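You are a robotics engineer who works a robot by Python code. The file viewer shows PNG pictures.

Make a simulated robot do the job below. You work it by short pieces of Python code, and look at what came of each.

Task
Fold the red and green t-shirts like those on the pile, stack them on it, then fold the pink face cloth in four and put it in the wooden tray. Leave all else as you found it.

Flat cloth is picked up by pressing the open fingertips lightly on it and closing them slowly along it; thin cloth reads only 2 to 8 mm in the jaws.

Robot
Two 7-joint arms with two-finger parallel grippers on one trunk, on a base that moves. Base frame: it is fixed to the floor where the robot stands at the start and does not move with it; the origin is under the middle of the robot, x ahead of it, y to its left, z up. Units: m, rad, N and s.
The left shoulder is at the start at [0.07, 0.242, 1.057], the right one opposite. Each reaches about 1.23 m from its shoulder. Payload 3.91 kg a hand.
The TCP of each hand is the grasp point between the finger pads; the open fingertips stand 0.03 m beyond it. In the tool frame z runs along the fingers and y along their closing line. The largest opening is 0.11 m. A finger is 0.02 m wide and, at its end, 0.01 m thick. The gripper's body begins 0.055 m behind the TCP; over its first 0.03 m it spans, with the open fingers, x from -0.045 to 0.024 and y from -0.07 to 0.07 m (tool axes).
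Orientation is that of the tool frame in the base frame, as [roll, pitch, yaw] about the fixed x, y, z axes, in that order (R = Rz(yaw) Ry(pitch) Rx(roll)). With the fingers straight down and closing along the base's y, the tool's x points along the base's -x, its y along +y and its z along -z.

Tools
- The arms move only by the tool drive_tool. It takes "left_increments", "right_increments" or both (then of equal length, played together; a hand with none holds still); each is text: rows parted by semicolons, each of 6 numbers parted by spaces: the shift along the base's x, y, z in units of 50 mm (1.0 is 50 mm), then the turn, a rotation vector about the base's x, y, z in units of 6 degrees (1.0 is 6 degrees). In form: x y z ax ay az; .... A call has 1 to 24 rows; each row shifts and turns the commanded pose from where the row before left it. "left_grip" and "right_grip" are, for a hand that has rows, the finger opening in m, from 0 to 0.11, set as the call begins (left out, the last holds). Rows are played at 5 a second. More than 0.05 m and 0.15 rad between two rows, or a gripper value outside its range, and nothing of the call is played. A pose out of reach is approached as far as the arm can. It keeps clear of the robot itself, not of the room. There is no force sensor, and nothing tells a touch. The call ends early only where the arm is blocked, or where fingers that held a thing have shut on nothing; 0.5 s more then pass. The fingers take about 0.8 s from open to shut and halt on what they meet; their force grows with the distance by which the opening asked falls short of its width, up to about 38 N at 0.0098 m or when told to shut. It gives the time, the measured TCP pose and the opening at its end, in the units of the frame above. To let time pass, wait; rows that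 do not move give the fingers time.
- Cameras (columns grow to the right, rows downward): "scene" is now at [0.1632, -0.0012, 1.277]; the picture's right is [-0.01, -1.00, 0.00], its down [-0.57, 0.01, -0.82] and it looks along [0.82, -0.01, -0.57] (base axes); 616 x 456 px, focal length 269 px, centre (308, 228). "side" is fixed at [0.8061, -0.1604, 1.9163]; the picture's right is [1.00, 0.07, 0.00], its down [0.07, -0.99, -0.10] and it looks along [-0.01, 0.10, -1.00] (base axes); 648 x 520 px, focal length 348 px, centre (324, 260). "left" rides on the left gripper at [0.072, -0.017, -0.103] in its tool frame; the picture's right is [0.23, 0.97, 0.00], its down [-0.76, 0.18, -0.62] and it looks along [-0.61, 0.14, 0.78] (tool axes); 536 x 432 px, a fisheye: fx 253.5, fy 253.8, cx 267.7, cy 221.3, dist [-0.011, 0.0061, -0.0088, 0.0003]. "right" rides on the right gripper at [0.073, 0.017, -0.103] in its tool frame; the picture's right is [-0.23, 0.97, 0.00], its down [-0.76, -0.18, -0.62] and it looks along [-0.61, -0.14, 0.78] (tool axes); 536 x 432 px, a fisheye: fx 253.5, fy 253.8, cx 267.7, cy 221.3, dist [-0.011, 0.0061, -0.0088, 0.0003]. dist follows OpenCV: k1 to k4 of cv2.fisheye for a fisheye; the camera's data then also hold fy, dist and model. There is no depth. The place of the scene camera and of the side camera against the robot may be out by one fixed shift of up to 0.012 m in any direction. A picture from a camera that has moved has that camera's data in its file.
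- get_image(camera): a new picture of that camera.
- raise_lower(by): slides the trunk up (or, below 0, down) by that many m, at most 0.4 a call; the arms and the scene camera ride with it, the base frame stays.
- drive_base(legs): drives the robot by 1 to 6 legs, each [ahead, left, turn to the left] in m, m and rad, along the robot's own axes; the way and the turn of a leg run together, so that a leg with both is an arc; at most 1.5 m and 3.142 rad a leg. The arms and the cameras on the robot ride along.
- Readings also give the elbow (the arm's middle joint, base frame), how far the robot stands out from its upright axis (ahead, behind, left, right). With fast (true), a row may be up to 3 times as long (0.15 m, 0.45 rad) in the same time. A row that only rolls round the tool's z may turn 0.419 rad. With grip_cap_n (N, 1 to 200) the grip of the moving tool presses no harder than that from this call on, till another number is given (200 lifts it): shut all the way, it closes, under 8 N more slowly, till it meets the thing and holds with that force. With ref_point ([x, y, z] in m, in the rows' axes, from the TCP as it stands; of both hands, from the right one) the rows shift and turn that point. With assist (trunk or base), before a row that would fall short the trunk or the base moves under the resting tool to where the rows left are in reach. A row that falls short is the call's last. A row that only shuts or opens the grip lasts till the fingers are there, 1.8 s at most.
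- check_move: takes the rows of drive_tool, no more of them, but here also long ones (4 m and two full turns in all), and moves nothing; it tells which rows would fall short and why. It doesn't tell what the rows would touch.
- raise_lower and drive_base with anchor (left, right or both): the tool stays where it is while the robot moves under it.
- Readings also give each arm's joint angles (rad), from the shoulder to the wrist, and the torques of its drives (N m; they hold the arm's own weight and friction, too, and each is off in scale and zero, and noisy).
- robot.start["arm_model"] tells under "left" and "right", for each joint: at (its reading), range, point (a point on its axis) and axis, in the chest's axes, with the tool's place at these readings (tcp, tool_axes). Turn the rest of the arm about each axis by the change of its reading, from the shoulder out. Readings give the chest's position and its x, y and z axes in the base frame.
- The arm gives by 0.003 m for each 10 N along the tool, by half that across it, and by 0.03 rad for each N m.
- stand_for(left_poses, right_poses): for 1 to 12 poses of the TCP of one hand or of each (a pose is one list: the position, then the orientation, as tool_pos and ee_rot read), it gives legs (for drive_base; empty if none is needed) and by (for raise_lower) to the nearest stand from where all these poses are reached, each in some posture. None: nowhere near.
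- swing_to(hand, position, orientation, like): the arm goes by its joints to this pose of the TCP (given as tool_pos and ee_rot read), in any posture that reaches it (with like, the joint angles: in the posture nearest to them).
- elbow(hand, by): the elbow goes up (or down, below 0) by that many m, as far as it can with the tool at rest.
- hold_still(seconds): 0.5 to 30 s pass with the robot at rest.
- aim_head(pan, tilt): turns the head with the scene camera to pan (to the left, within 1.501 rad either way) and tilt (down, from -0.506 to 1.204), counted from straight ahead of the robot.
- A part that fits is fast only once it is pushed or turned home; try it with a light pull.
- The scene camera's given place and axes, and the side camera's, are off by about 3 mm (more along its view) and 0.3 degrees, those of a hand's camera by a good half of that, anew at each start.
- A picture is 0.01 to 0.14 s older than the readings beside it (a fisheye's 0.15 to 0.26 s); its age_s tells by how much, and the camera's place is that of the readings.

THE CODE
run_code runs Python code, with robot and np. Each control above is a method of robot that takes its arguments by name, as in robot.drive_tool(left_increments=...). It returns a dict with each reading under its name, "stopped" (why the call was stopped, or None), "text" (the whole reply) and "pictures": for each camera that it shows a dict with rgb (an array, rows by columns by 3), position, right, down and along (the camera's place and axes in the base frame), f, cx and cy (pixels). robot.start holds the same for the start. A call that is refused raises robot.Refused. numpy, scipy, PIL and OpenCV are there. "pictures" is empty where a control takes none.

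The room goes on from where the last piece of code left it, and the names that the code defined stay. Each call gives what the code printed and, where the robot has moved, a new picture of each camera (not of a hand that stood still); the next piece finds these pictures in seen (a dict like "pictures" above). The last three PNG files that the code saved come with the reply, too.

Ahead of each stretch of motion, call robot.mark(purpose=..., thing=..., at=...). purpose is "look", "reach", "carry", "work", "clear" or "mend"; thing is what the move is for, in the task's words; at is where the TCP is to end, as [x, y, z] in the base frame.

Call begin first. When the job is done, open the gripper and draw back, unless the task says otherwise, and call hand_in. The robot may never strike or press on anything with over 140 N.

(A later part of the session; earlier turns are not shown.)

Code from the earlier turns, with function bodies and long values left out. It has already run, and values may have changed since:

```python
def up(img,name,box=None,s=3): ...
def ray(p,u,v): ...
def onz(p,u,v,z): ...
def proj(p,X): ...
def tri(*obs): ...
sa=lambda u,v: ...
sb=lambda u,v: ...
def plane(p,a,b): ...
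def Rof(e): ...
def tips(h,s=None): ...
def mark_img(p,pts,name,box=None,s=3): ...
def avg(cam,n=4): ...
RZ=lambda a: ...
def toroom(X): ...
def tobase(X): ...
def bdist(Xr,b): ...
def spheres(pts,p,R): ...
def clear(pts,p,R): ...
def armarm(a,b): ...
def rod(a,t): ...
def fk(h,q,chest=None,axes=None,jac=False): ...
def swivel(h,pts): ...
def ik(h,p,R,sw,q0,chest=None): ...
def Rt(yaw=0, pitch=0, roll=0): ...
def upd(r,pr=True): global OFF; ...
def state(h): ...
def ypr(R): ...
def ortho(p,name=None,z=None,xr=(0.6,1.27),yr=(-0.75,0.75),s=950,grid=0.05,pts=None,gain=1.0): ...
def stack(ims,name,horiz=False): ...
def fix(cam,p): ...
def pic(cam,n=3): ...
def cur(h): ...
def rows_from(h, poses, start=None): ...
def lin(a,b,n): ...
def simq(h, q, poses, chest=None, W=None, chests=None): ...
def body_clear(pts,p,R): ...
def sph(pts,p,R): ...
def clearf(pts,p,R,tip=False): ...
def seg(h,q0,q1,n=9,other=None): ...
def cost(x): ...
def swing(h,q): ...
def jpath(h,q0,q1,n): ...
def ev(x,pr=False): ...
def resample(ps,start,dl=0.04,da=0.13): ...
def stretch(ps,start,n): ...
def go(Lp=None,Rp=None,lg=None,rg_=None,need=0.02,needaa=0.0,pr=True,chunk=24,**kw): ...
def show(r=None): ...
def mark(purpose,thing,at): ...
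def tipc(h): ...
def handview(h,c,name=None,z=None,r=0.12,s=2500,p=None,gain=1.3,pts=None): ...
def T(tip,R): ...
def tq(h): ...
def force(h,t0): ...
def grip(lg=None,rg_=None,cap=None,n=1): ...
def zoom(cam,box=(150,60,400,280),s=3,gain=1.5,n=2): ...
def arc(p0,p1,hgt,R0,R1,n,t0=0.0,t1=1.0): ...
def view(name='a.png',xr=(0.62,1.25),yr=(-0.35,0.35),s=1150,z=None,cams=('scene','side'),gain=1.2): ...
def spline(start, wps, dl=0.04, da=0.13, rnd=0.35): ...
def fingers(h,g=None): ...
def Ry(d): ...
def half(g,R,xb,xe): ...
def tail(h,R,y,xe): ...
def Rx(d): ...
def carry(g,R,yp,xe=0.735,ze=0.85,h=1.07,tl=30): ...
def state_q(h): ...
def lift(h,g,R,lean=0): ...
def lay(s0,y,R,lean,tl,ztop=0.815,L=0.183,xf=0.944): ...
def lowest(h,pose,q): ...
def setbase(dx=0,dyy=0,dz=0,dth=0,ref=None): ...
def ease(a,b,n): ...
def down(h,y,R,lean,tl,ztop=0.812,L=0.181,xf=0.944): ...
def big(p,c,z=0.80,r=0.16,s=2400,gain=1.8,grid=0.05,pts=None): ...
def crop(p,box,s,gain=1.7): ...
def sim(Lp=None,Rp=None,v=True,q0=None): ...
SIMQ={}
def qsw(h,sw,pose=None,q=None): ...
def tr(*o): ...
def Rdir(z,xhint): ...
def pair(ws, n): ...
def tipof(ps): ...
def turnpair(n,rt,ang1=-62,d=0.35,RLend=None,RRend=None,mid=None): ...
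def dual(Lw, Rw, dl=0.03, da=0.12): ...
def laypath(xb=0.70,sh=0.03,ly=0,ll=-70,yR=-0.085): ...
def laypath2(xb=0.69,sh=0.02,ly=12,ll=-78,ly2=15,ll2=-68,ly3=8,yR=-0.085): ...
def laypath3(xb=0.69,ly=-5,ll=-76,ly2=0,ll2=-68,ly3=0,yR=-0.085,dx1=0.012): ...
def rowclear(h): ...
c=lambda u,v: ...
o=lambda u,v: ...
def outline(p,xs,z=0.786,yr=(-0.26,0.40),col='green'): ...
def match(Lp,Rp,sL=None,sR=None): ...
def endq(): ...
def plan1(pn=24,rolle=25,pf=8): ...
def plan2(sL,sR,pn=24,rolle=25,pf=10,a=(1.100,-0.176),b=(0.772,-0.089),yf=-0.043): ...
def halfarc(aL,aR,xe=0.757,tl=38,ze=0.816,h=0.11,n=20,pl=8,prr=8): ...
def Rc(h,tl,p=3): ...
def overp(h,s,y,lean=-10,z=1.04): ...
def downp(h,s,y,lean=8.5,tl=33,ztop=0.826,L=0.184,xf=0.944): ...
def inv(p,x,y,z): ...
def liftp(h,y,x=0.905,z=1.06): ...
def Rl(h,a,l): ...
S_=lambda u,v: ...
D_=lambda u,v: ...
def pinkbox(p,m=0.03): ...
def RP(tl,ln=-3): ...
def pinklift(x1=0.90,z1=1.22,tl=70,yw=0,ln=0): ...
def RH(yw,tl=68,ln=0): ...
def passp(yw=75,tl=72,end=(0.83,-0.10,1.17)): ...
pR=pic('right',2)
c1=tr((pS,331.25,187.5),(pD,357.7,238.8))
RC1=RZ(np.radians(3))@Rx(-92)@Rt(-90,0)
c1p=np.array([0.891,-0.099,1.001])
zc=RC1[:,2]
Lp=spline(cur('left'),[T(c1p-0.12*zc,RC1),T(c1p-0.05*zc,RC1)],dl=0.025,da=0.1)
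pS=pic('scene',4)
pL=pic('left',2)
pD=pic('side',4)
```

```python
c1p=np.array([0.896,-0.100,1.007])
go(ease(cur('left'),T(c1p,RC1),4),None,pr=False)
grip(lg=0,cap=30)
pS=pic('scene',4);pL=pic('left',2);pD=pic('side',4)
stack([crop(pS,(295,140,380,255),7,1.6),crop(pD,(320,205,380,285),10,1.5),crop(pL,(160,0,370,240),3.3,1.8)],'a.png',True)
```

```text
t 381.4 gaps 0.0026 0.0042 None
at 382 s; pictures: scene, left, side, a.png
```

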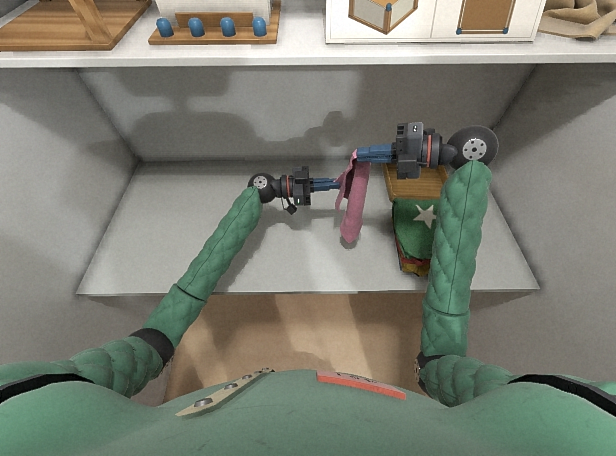

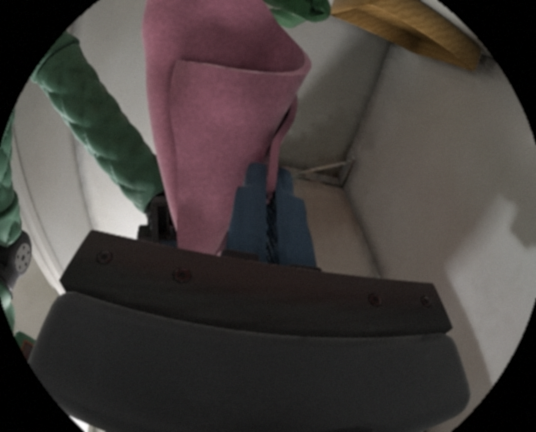

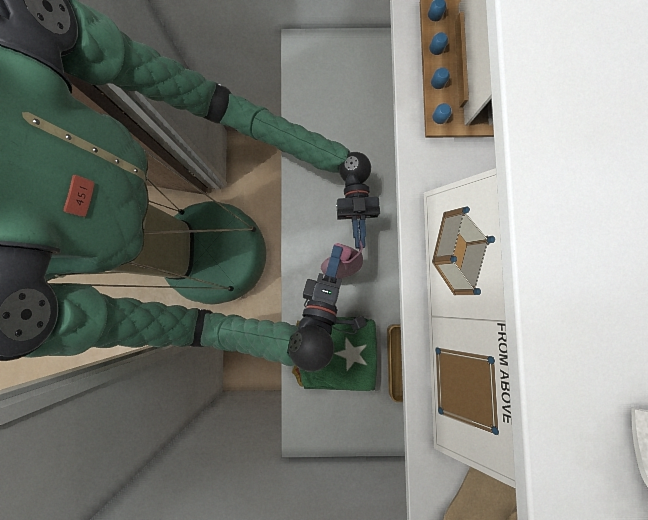

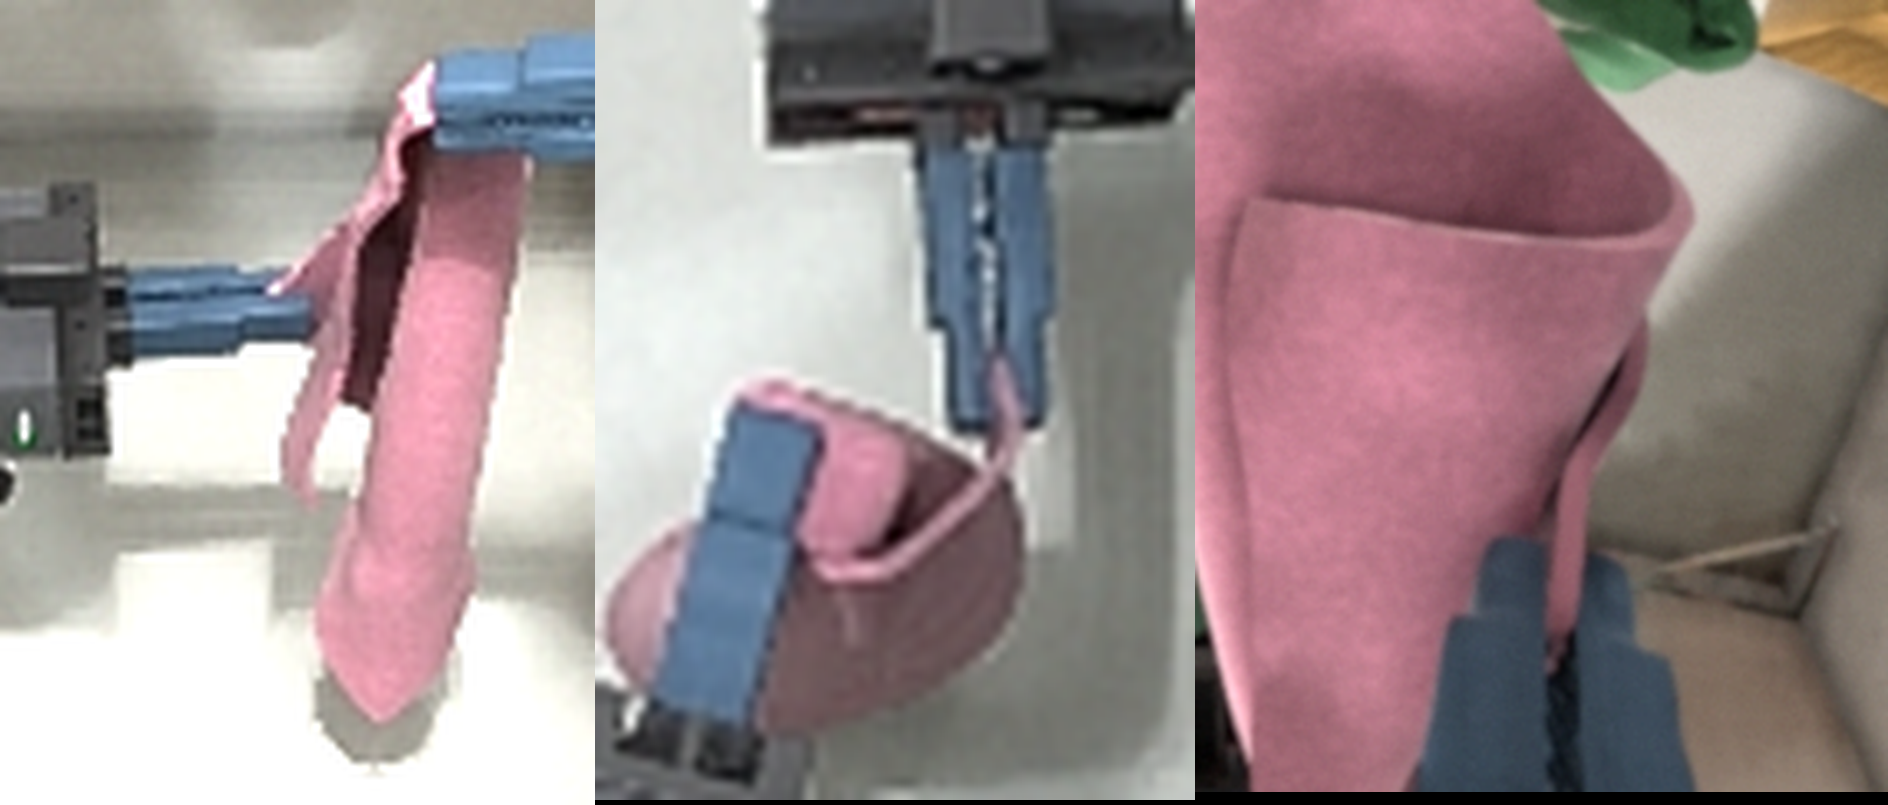

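```python
RL1=Rx(-48)@Rt(-90,0)
Lp=spline(cur('left'),[T([0.895,-0.02,1.04],Rx(-75)@Rt(-90,0)),T([0.88,0.045,1.10],Rx(-55)@Rt(-90,0)),T([0.87,0.058,1.15],RL1)],dl=0.022,da=0.1)
Rp=ease(cur('right'),T([0.85,-0.115,1.15],RH(80,72)),len(Lp))
sim(Lp,Rp);print(np.linalg.norm(tipof(Lp)-tipof(Rp),axis=1).round(3))
mark('work','pink face cloth',Lp[-1][0])
go(Lp,Rp)
pS=pic('scene',4);pL=pic('left',2);pD=pic('side',4);pR=pic('right',2)
stack([crop(pS,(250,120,400,260),5.5,1.6),crop(pD,(315,180,385,285),7.5,1.5)],'a.png',True)
stack([crop(pL,(120,0,420,240),2.8,1.8),crop(pR,(200,0,536,240),2.8,1.8)],'b.png',True)
```

```text
left n 11 clear (-0.007, 'shelf', 'fa', 10) body 0.12 err 0.000 lim q4 0.41 q [ 0.66  0.68 -0.61  2.1   1.53 -1.38 -0.54] elb [0.58 0.56 1.07] sw -39
right n 11 clear (0.068, 'shelf', 'cam', 0) body 0.08 err 0.000 lim q4 0.25 q [ 0.22  0.14  0.06  2.18  1.39 -1.66 -2.29] elb [ 0.44 -0.33  0.88] sw -82
armarm (0.224, 'hand', 'hand', 0)
[0.172 0.169 0.167 0.165 0.163 0.163 0.164 0.166 0.169 0.171 0.174]
left n 11 clear (-0.007, 'shelf', 'fa', 10) body 0.12 err 0.000 lim q4 0.41 q [ 0.66  0.68 -0.61  2.1   1.53 -1.38 -0.54] elb [0.58 0.56 1.07] sw -39
right n 11 clear (0.068, 'shelf', 'cam', 0) body 0.08 err 0.000 lim q4 0.25 q [ 0.22  0.14  0.06  2.18  1.39 -1.66 -2.29] elb [ 0.44 -0.33  0.88] sw -82
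armarm (0.224, 'hand', 'hand', 0)
Traceback (most recent call last):
  File "code182", line 6, in <module>
    go(Lp,Rp)
    ~~^^^^^^^
  File "code30", line 25, in go
    if w<need or aa<needaa: sim(Lp,Rp);raise Exception('not clear, nothing moved')
                                       ^^^^^^^^^^^^^^^^^^^^^^^^^^^^^^^^^^^^^^^^^^^
Exception: not clear, nothing moved
at 382 s; pictures: none, as the robot has not moved
```

```python
RL1=Rx(-55)@Ry(8)@Rt(-90,0)
Lp=spline(cur('left'),[T([0.885,-0.02,1.035],Rx(-78)@Rt(-90,0)),T([0.85,0.04,1.09],Rx(-62)@Ry(5)@Rt(-90,0)),T([0.83,0.052,1.14],RL1)],dl=0.022,da=0.1)
Rp=ease(cur('right'),T([0.82,-0.122,1.14],RH(80,72)),len(Lp))
sim(Lp,Rp);print(np.linalg.norm(tipof(Lp)-tipof(Rp),axis=1).round(3))
mark('work','pink face cloth',Lp[-1][0])
go(Lp,Rp)
pS=pic('scene',4);pL=pic('left',2);pD=pic('side',4);pR=pic('right',2)
stack([crop(pS,(250,130,400,270),5.5,1.6),crop(pD,(305,180,375,285),7.5,1.5)],'a.png',True)
stack([crop(pL,(120,0,420,240),2.8,1.8),crop(pR,(200,0,536,240),2.8,1.8)],'b.png',True)
```

```text
left n 11 clear (0.059, 'ljamb', 'up', 8) body 0.12 err 0.000 lim q4 0.27 q [ 0.49  0.71 -0.53  2.24  1.41 -1.21 -0.5 ] elb [0.51 0.57 1.04] sw -40
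right n 11 clear (0.069, 'shelf', 'cam', 0) body 0.08 err 0.000 lim q4 0.25 q [ 0.16  0.15  0.09  2.23  1.4  -1.66 -2.3 ] elb [ 0.41 -0.33  0.87] sw -82
armarm (0.225, 'hand', 'hand', 0)
[0.173 0.17  0.168 0.166 0.165 0.165 0.166 0.168 0.17  0.171 0.174]
t 384.3 base [0.2217, 0.0103, 0.064] chest 1.3924
left [0.8257 0.0776 1.1565] ypr [-91.  55.   8.] gap 0.0026 elb [0.51 0.58 1.04] sw -40 (0.058, 'ljamb', 'up') q [ 0.49  0.72 -0.54  2.25  1.4  -1.19 -0.51] tq [24.04, 23.57, 12.82, 9.29]
right [ 0.8149 -0.1469  1.1491] ypr [170.  -0. -72.] gap 0.0042 elb [ 0.41 -0.33  0.87] sw -82 (0.077, 'rjamb', 'sh') q [ 0.16  0.15  0.09  2.23  1.4  -1.66 -2.31] tq [23.72, 4.32, 2.37, 11.24]
armarm (0.27, 'hand', 'hand')
at 390 s; pictures: scene, right, left, side, a.png, b.png
```

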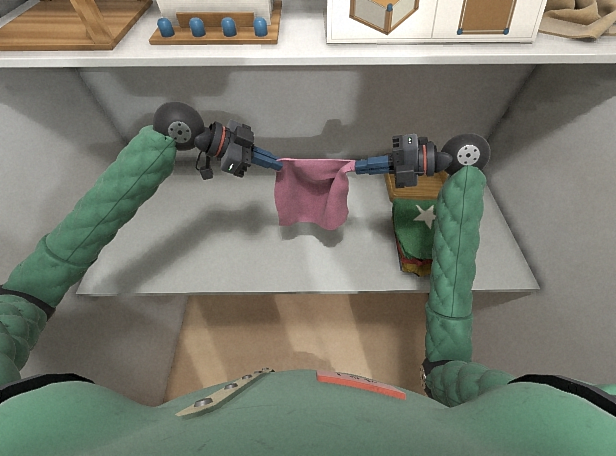

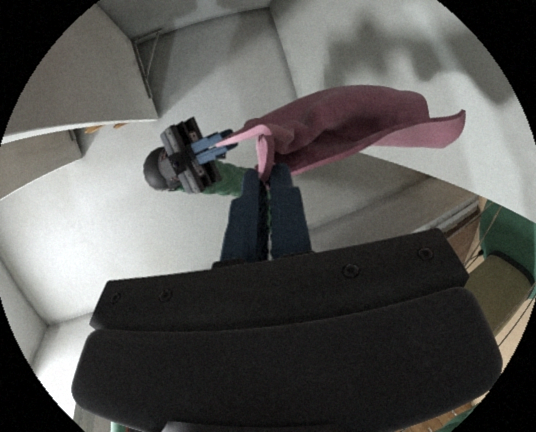

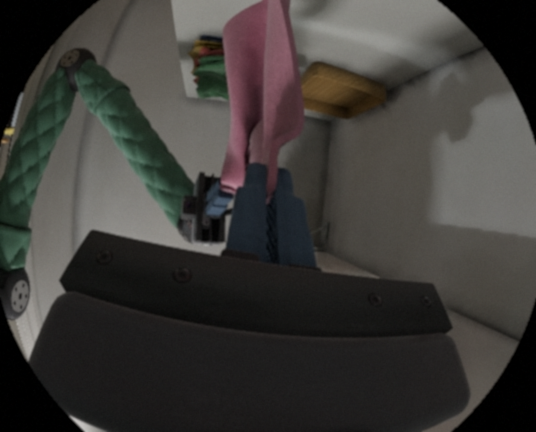

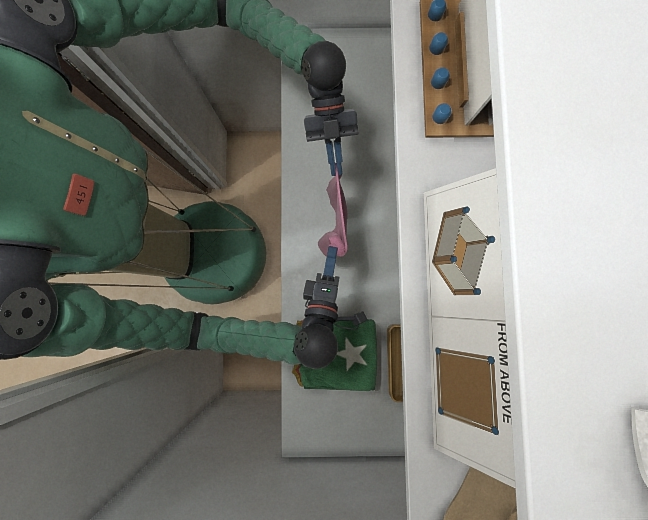

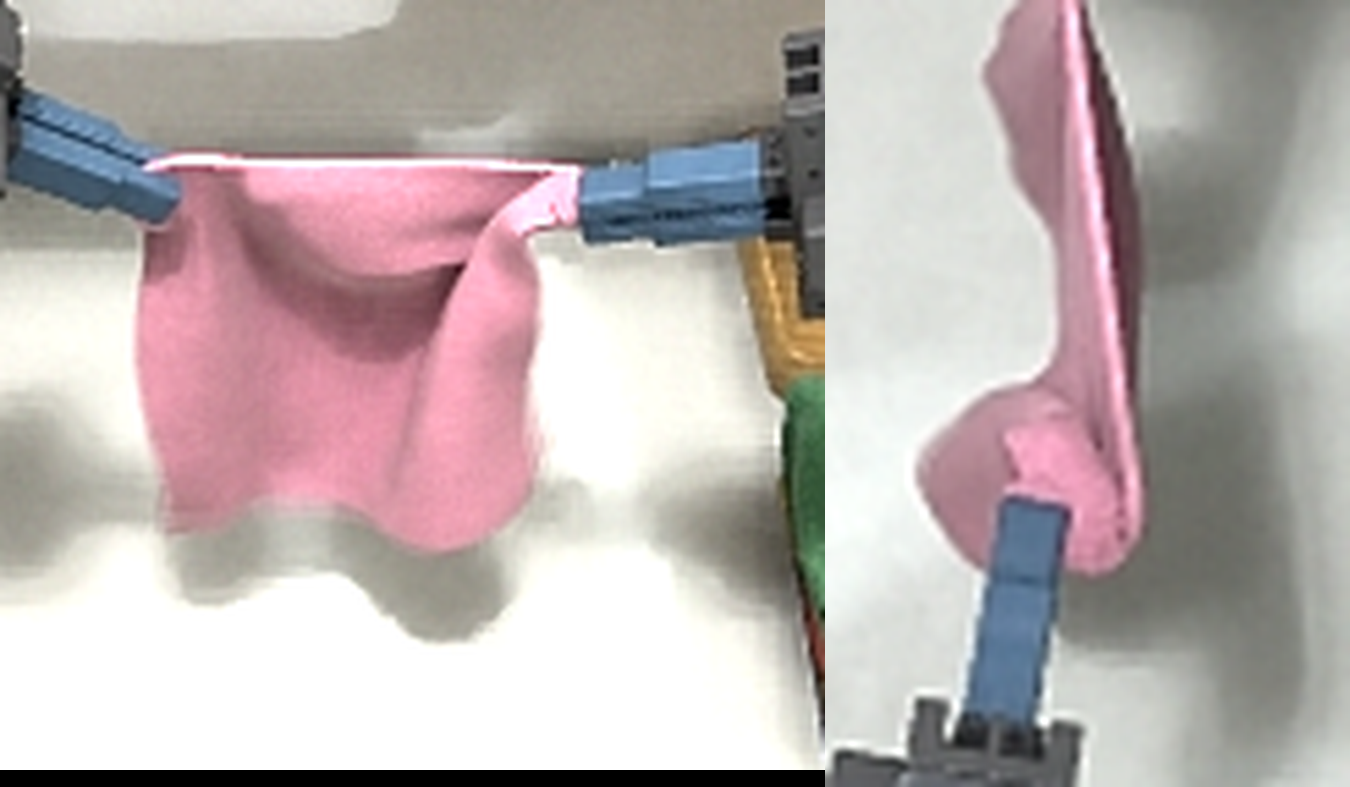

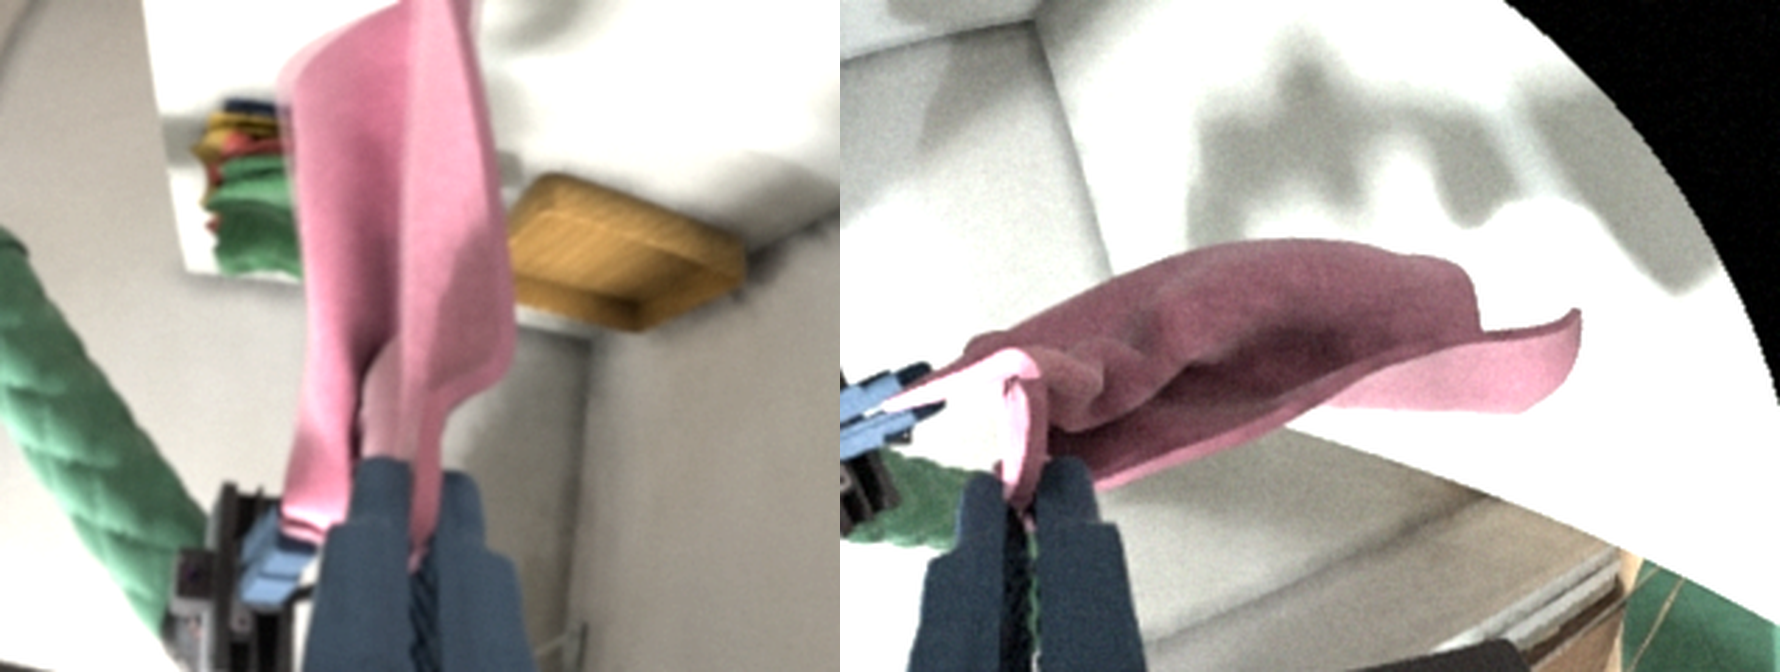

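```python
RL2=Rx(-38)@Ry(12)@Rt(-90,0)
Rp=spline(cur('right'),[T([0.825,-0.115,1.08],RH(80,76)),T([0.83,-0.06,1.02],RH(82,82))],dl=0.022)
Lp=ease(cur('left'),T([0.835,0.03,1.165],RL2),len(Rp))
sim(Lp,Rp);print(np.linalg.norm(tipof(Lp)-tipof(Rp),axis=1).round(3))
q0=endq()
RR2=Rx(88)@Rt(90,0)
R3=spline(Rp[-1],[T([0.83,-0.11,1.02],RH(84,84)),T([0.84,-0.16,0.99],RR2)],dl=0.03,da=0.13)
sim(None,R3,q0=q0);print(len(R3),[round(float(body_clear(*k[1:4])),2) for k in SIMQ['right']],rowclear('right'))
```

```text
left n 7 clear (0.032, 'shelf', 'hand', 6) body 0.24 err 0.000 lim q4 0.23 q [ 0.72  0.66 -0.7   2.28  1.2  -1.46 -0.28] elb [0.6  0.55 1.08] sw -38
right n 7 clear (0.071, 'pile', 'fa', 6) body 0.04 err 0.000 lim q4 0.31 q [ 0.02  0.02  0.04  2.05  1.42 -1.54 -2.64] elb [ 0.33 -0.26  0.85] sw -88
armarm (0.228, 'hand', 'hand', 6)
[0.171 0.17  0.168 0.165 0.164 0.166 0.171]
right n 14 clear (0.015, 'pile', 'cam', 13) body 0.05 err 0.000 lim q6 0.33 q [ 0.05  0.13  0.14  1.86  1.71 -1.68 -1.21] elb [ 0.35 -0.33  0.86] sw -81
armarm (0.278, 'hand', 'hand', 0)
14 [0.05, 0.05, 0.06, 0.06, 0.06, 0.07, 0.07, 0.07, 0.07, 0.07, 0.08, 0.08, 0.08, 0.08] [0.066, 0.062, 0.059, 0.057, 0.054, 0.052, 0.049, 0.046, 0.043, 0.039, 0.031, 0.025, 0.019, 0.015]
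at 390 s; pictures: none, as the robot has not moved
```

```python
RL2=Rx(-42)@Ry(28)@Rt(-90,0)
Rp=spline(cur('right'),[T([0.85,-0.05,1.085],RH(80,74)),T([0.875,0.025,1.015],RH(82,76))],dl=0.025)
Lp=ease(cur('left'),T([0.88,0.115,1.155],RL2),len(Rp))
Lp=lin(cur('left'),T([0.88,0.115,1.155],RL2),len(Rp))
sim(Lp,Rp);print(np.linalg.norm(tipof(Lp)-tipof(Rp),axis=1).round(3),[round(float(body_clear(*k[1:4])),2) for k in SIMQ['right']])
q0=endq()
RR2=Rx(75)@Rt(90,0)
R3=spline(Rp[-1],[T([0.872,-0.025,1.025],RH(84,76)),T([0.88,-0.075,1.0],RR2)],dl=0.03,da=0.14)
sim(None,R3,q0=q0);print(len(R3),[round(float(body_clear(*k[1:4])),2) for k in SIMQ['right']],rowclear('right'))
```

```text
left n 8 clear (0.03, 'shelf', 'hand', 7) body 0.25 err 0.000 lim q4 0.20 q [ 0.54  0.79 -0.55  2.31  1.03 -1.24 -0.35] elb [0.51 0.61 1.07] sw -36
right n 8 clear (0.077, 'rjamb', 'sh', 0) body 0.03 err 0.000 lim q4 0.31 q [ 0.11 -0.01 -0.11  1.97  1.24 -1.48 -2.58] elb [ 0.39 -0.24  0.86] sw -90
armarm (0.2, 'hand', 'hand', 7)
[0.162 0.154 0.148 0.146 0.146 0.15  0.157 0.167] [0.08, 0.07, 0.06, 0.05, 0.04, 0.04, 0.03, 0.02]
right n 12 clear (0.051, 'pile', 'fa', 11) body 0.03 err 0.000 lim q6 0.24 q [ 0.16 -0.01  0.08  1.89  1.35 -1.77 -1.12] elb [ 0.41 -0.25  0.87] sw -91
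armarm (0.199, 'hand', 'hand', 0)
12 [0.03, 0.04, 0.04, 0.04, 0.04, 0.04, 0.04, 0.03, 0.03, 0.03, 0.03, 0.03] [0.077, 0.072, 0.07, 0.068, 0.066, 0.064, 0.062, 0.06, 0.058, 0.056, 0.054, 0.051]
at 390 s; pictures: none, as the robot has not moved
```

```python
show()
ps=pic('scene',1) if False else None
import inspect
```

```text
t 384.3 base [0.2217, 0.0103, 0.064] chest 1.3924
left [0.8257 0.0776 1.1565] ypr [-91.  55.   8.] gap 0.0026 elb [0.51 0.58 1.04] sw -40 (0.058, 'ljamb', 'up') q [ 0.49  0.72 -0.54  2.25  1.4  -1.19 -0.51] tq [24.04, 23.57, 12.82, 9.29]
right [ 0.8149 -0.1469  1.1491] ypr [170.  -0. -72.] gap 0.0042 elb [ 0.41 -0.33  0.87] sw -82 (0.077, 'rjamb', 'sh') q [ 0.16  0.15  0.09  2.23  1.4  -1.66 -2.31] tq [23.72, 4.32, 2.37, 11.24]
armarm (0.27, 'hand', 'hand')
at 390 s; pictures: none, as the robot has not moved
```

```python
ps=pic('scene');pd=pic('side');pl=pic('left');pr_=pic('right')
stack([crop(ps,(108,60,508,456),2.2,1.3)],'a.png')
stack([crop(pd,(200,100,480,380),3,1.3)],'b.png')
stack([crop(pl,(0,0,536,432),1.4,1.2),crop(pr_,(0,0,536,432),1.4,1.2)],'c.png',True)
print(tipc('left'),tipc('right'))
print([ (toroom(p[0]).round(3)) for p in (Lp[-1],Rp[-1],R3[-1])])
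sim(Lp,Rp)
```

```text
[0.82975481 0.05310861 1.13959576] [ 0.81982393 -0.1188127   1.13988532]
[array([0.873, 0.075, 1.175]), array([ 0.869, -0.062,  1.022]), array([ 0.871, -0.162,  1.008])]
left n 8 clear (0.03, 'shelf', 'hand', 7) body 0.25 err 0.000 lim q4 0.20 q [ 0.54  0.79 -0.55  2.31  1.03 -1.24 -0.35] elb [0.51 0.61 1.07] sw -36
right n 8 clear (0.077, 'rjamb', 'sh', 0) body 0.03 err 0.000 lim q4 0.31 q [ 0.11 -0.01 -0.11  1.97  1.24 -1.48 -2.58] elb [ 0.39 -0.24  0.86] sw -90
armarm (0.2, 'hand', 'hand', 7)
at 390 s; pictures: a.png, b.png, c.png
```

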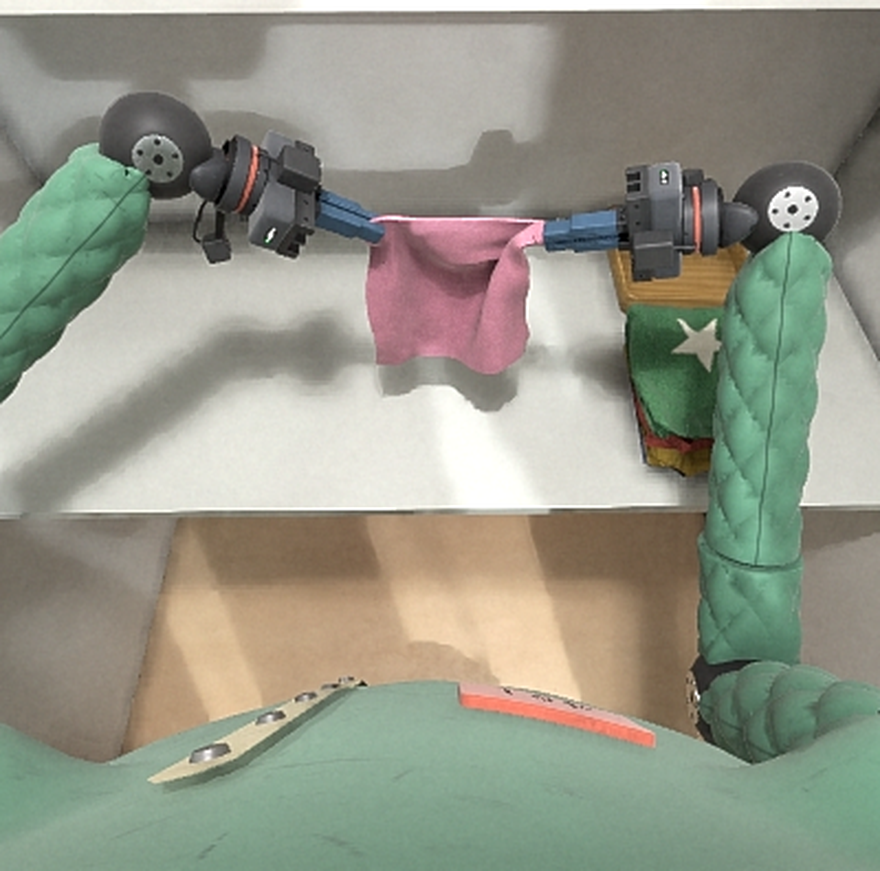

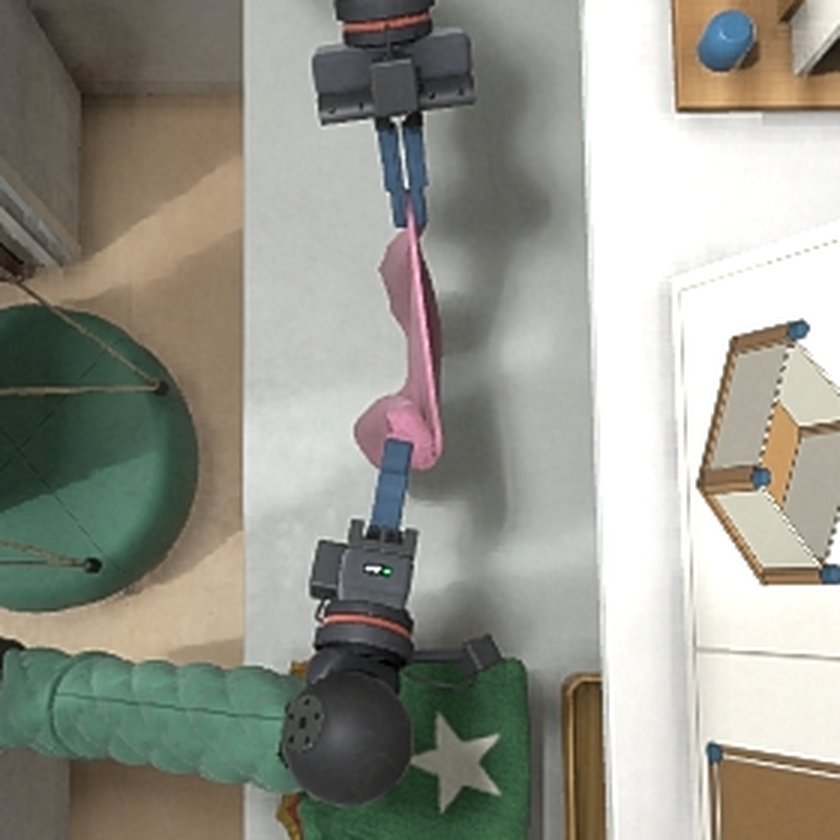

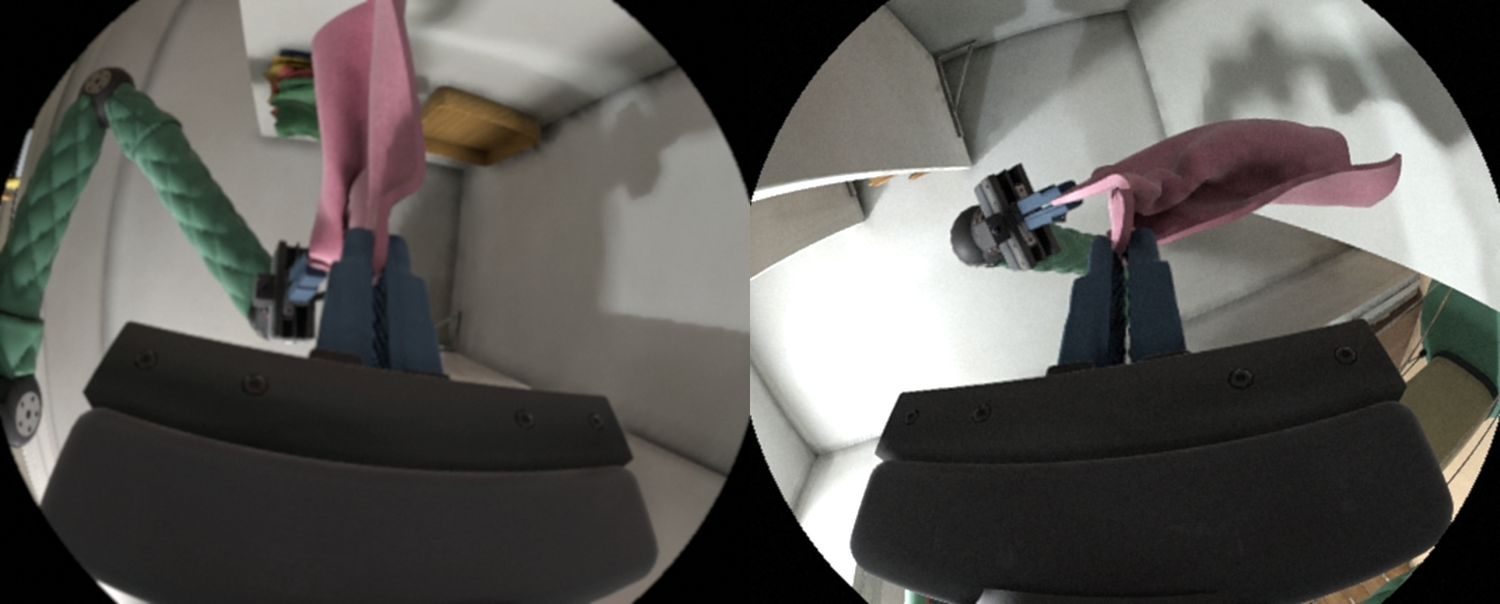

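```python
mark('mend','pink face cloth',Rp[-1][0])
go(Lp,Rp,need=0.02)
grip(None,0.04)
R3=lin(cur('right'),T((0.88,-0.075,1.0),RR2)) if False else R3
sim(None,R3)
```

```text
t 392.3 base [0.2217, 0.0103, 0.064] chest 1.3926
left [0.8673 0.1321 1.1724] ypr [-90.  42.  28.] gap 0.0026 elb [0.52 0.61 1.07] sw -36 (0.031, 'shelf', 'hand') q [ 0.54  0.79 -0.56  2.31  1.01 -1.24 -0.35] tq [26.8, 24.09, 17.8, 10.54]
right [ 0.8706 -0.0032  1.024 ] ypr [172.  -0. -77.] gap 0.0046 elb [ 0.39 -0.24  0.86] sw -90 (0.08, 'rjamb', 'sh') q [ 0.12 -0.01 -0.11  1.96  1.25 -1.48 -2.6 ] tq [19.81, -1.93, 0.53, 10.0]
armarm (0.198, 'hand', 'hand')
t 393.5 gaps 0.0026 0.0396 None
right n 12 clear (0.052, 'pile', 'fa', 11) body 0.03 err 0.000 lim q6 0.23 q [ 0.17 -0.01  0.09  1.88  1.35 -1.77 -1.12] elb [ 0.41 -0.25  0.87] sw -92
armarm (0.224, 'hand', 'hand', 0)
at 394 s; pictures: scene, right, left, side
```

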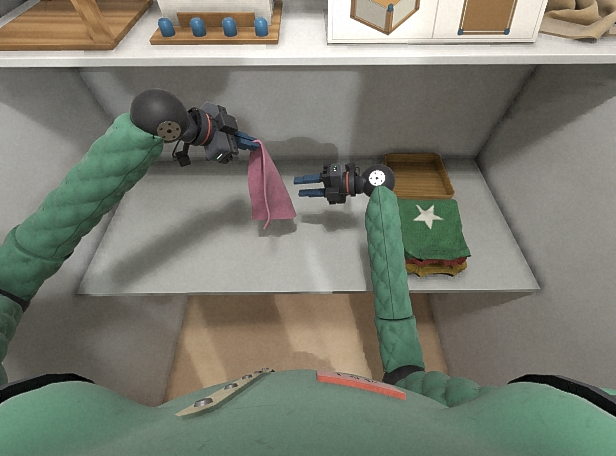

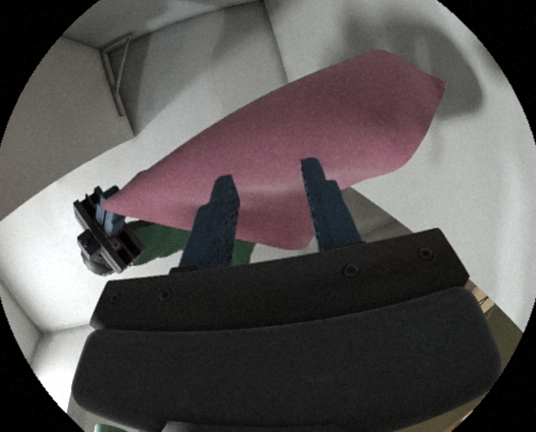

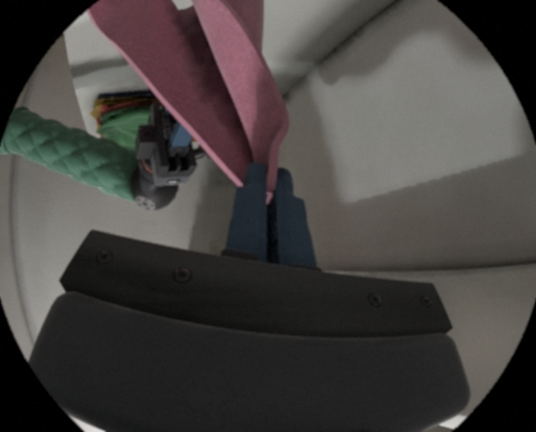

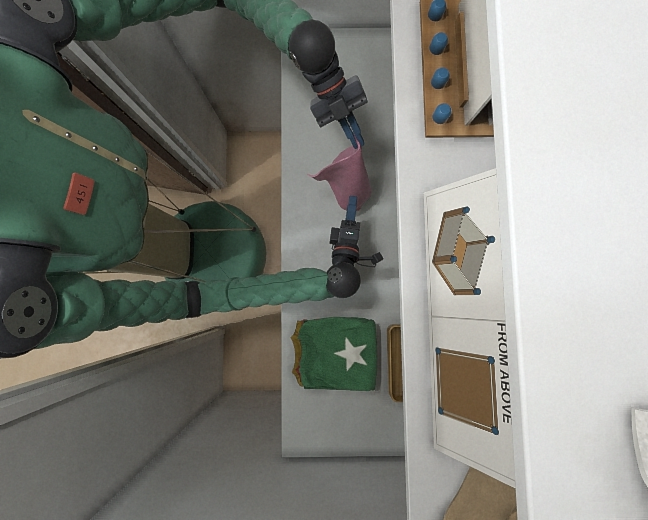

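```python
ps=pic('scene');pd=pic('side');pl=pic('left');pr_=pic('right')
stack([crop(ps,(220,120,340,240),7,1.4),crop(pd,(290,120,410,240),7,1.4)],'a.png',True)
stack([crop(pl,(0,0,536,300),2,1.5),crop(pr_,(0,0,536,300),2,1.5)],'c.png')
```

```text
at 403 s; pictures: a.png, c.png
```

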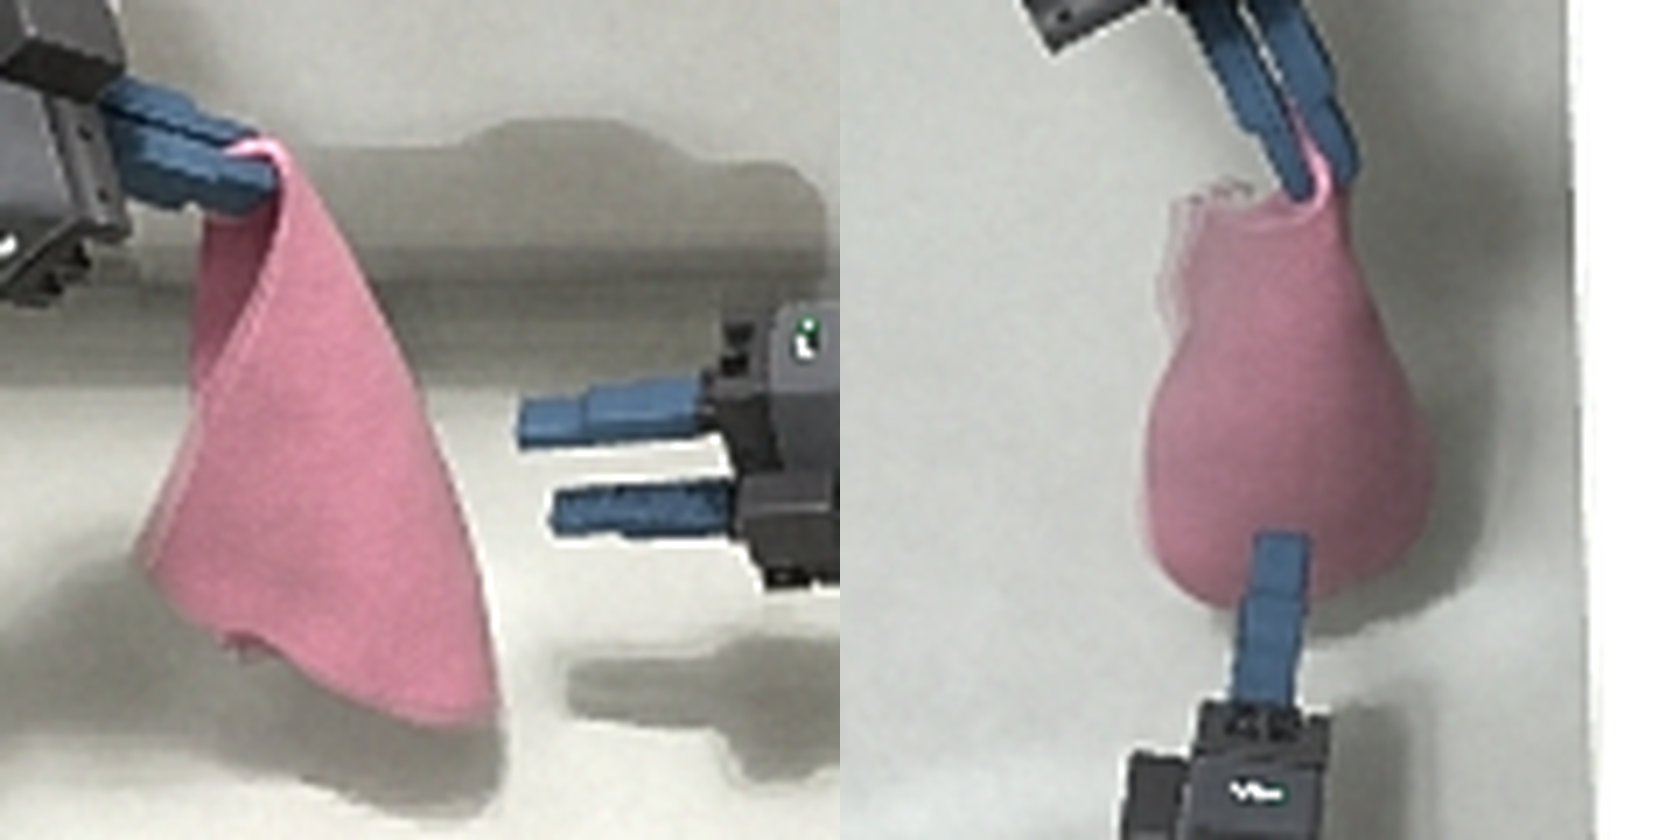

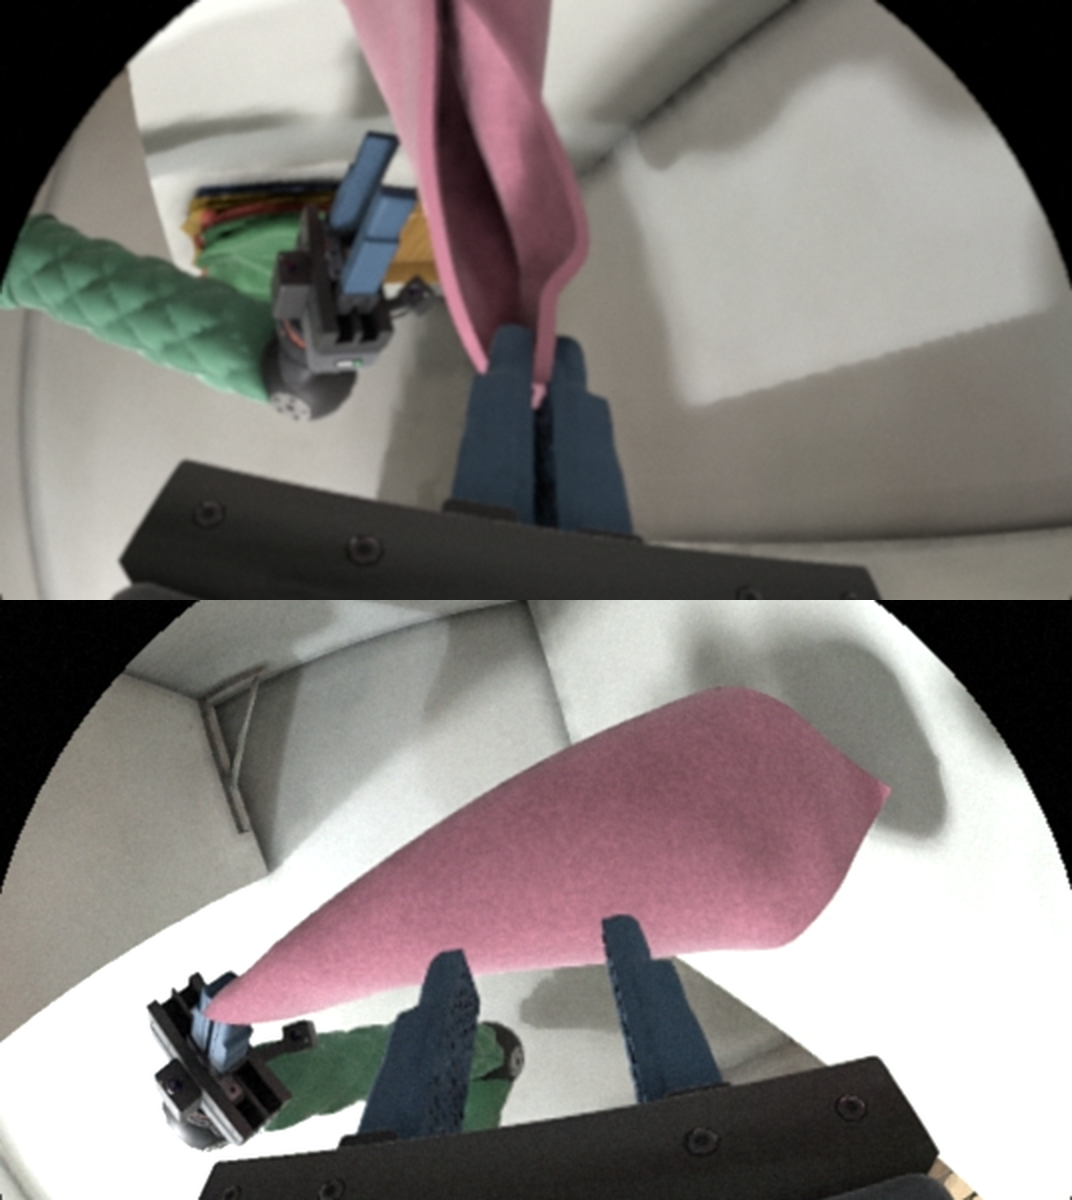

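```python
import time
time.sleep(2)
ps=pic('scene');pd=pic('side');pl=pic('left');pr_=pic('right')
stack([crop(ps,(220,120,340,240),7,1.4),crop(pd,(290,120,410,240),7,1.4)],'a.png',True)
stack([crop(pl,(0,0,536,300),2,1.5),crop(pr_,(0,0,536,300),2,1.5)],'c.png')
```

```text
at 403 s; pictures: a.png, c.png
```

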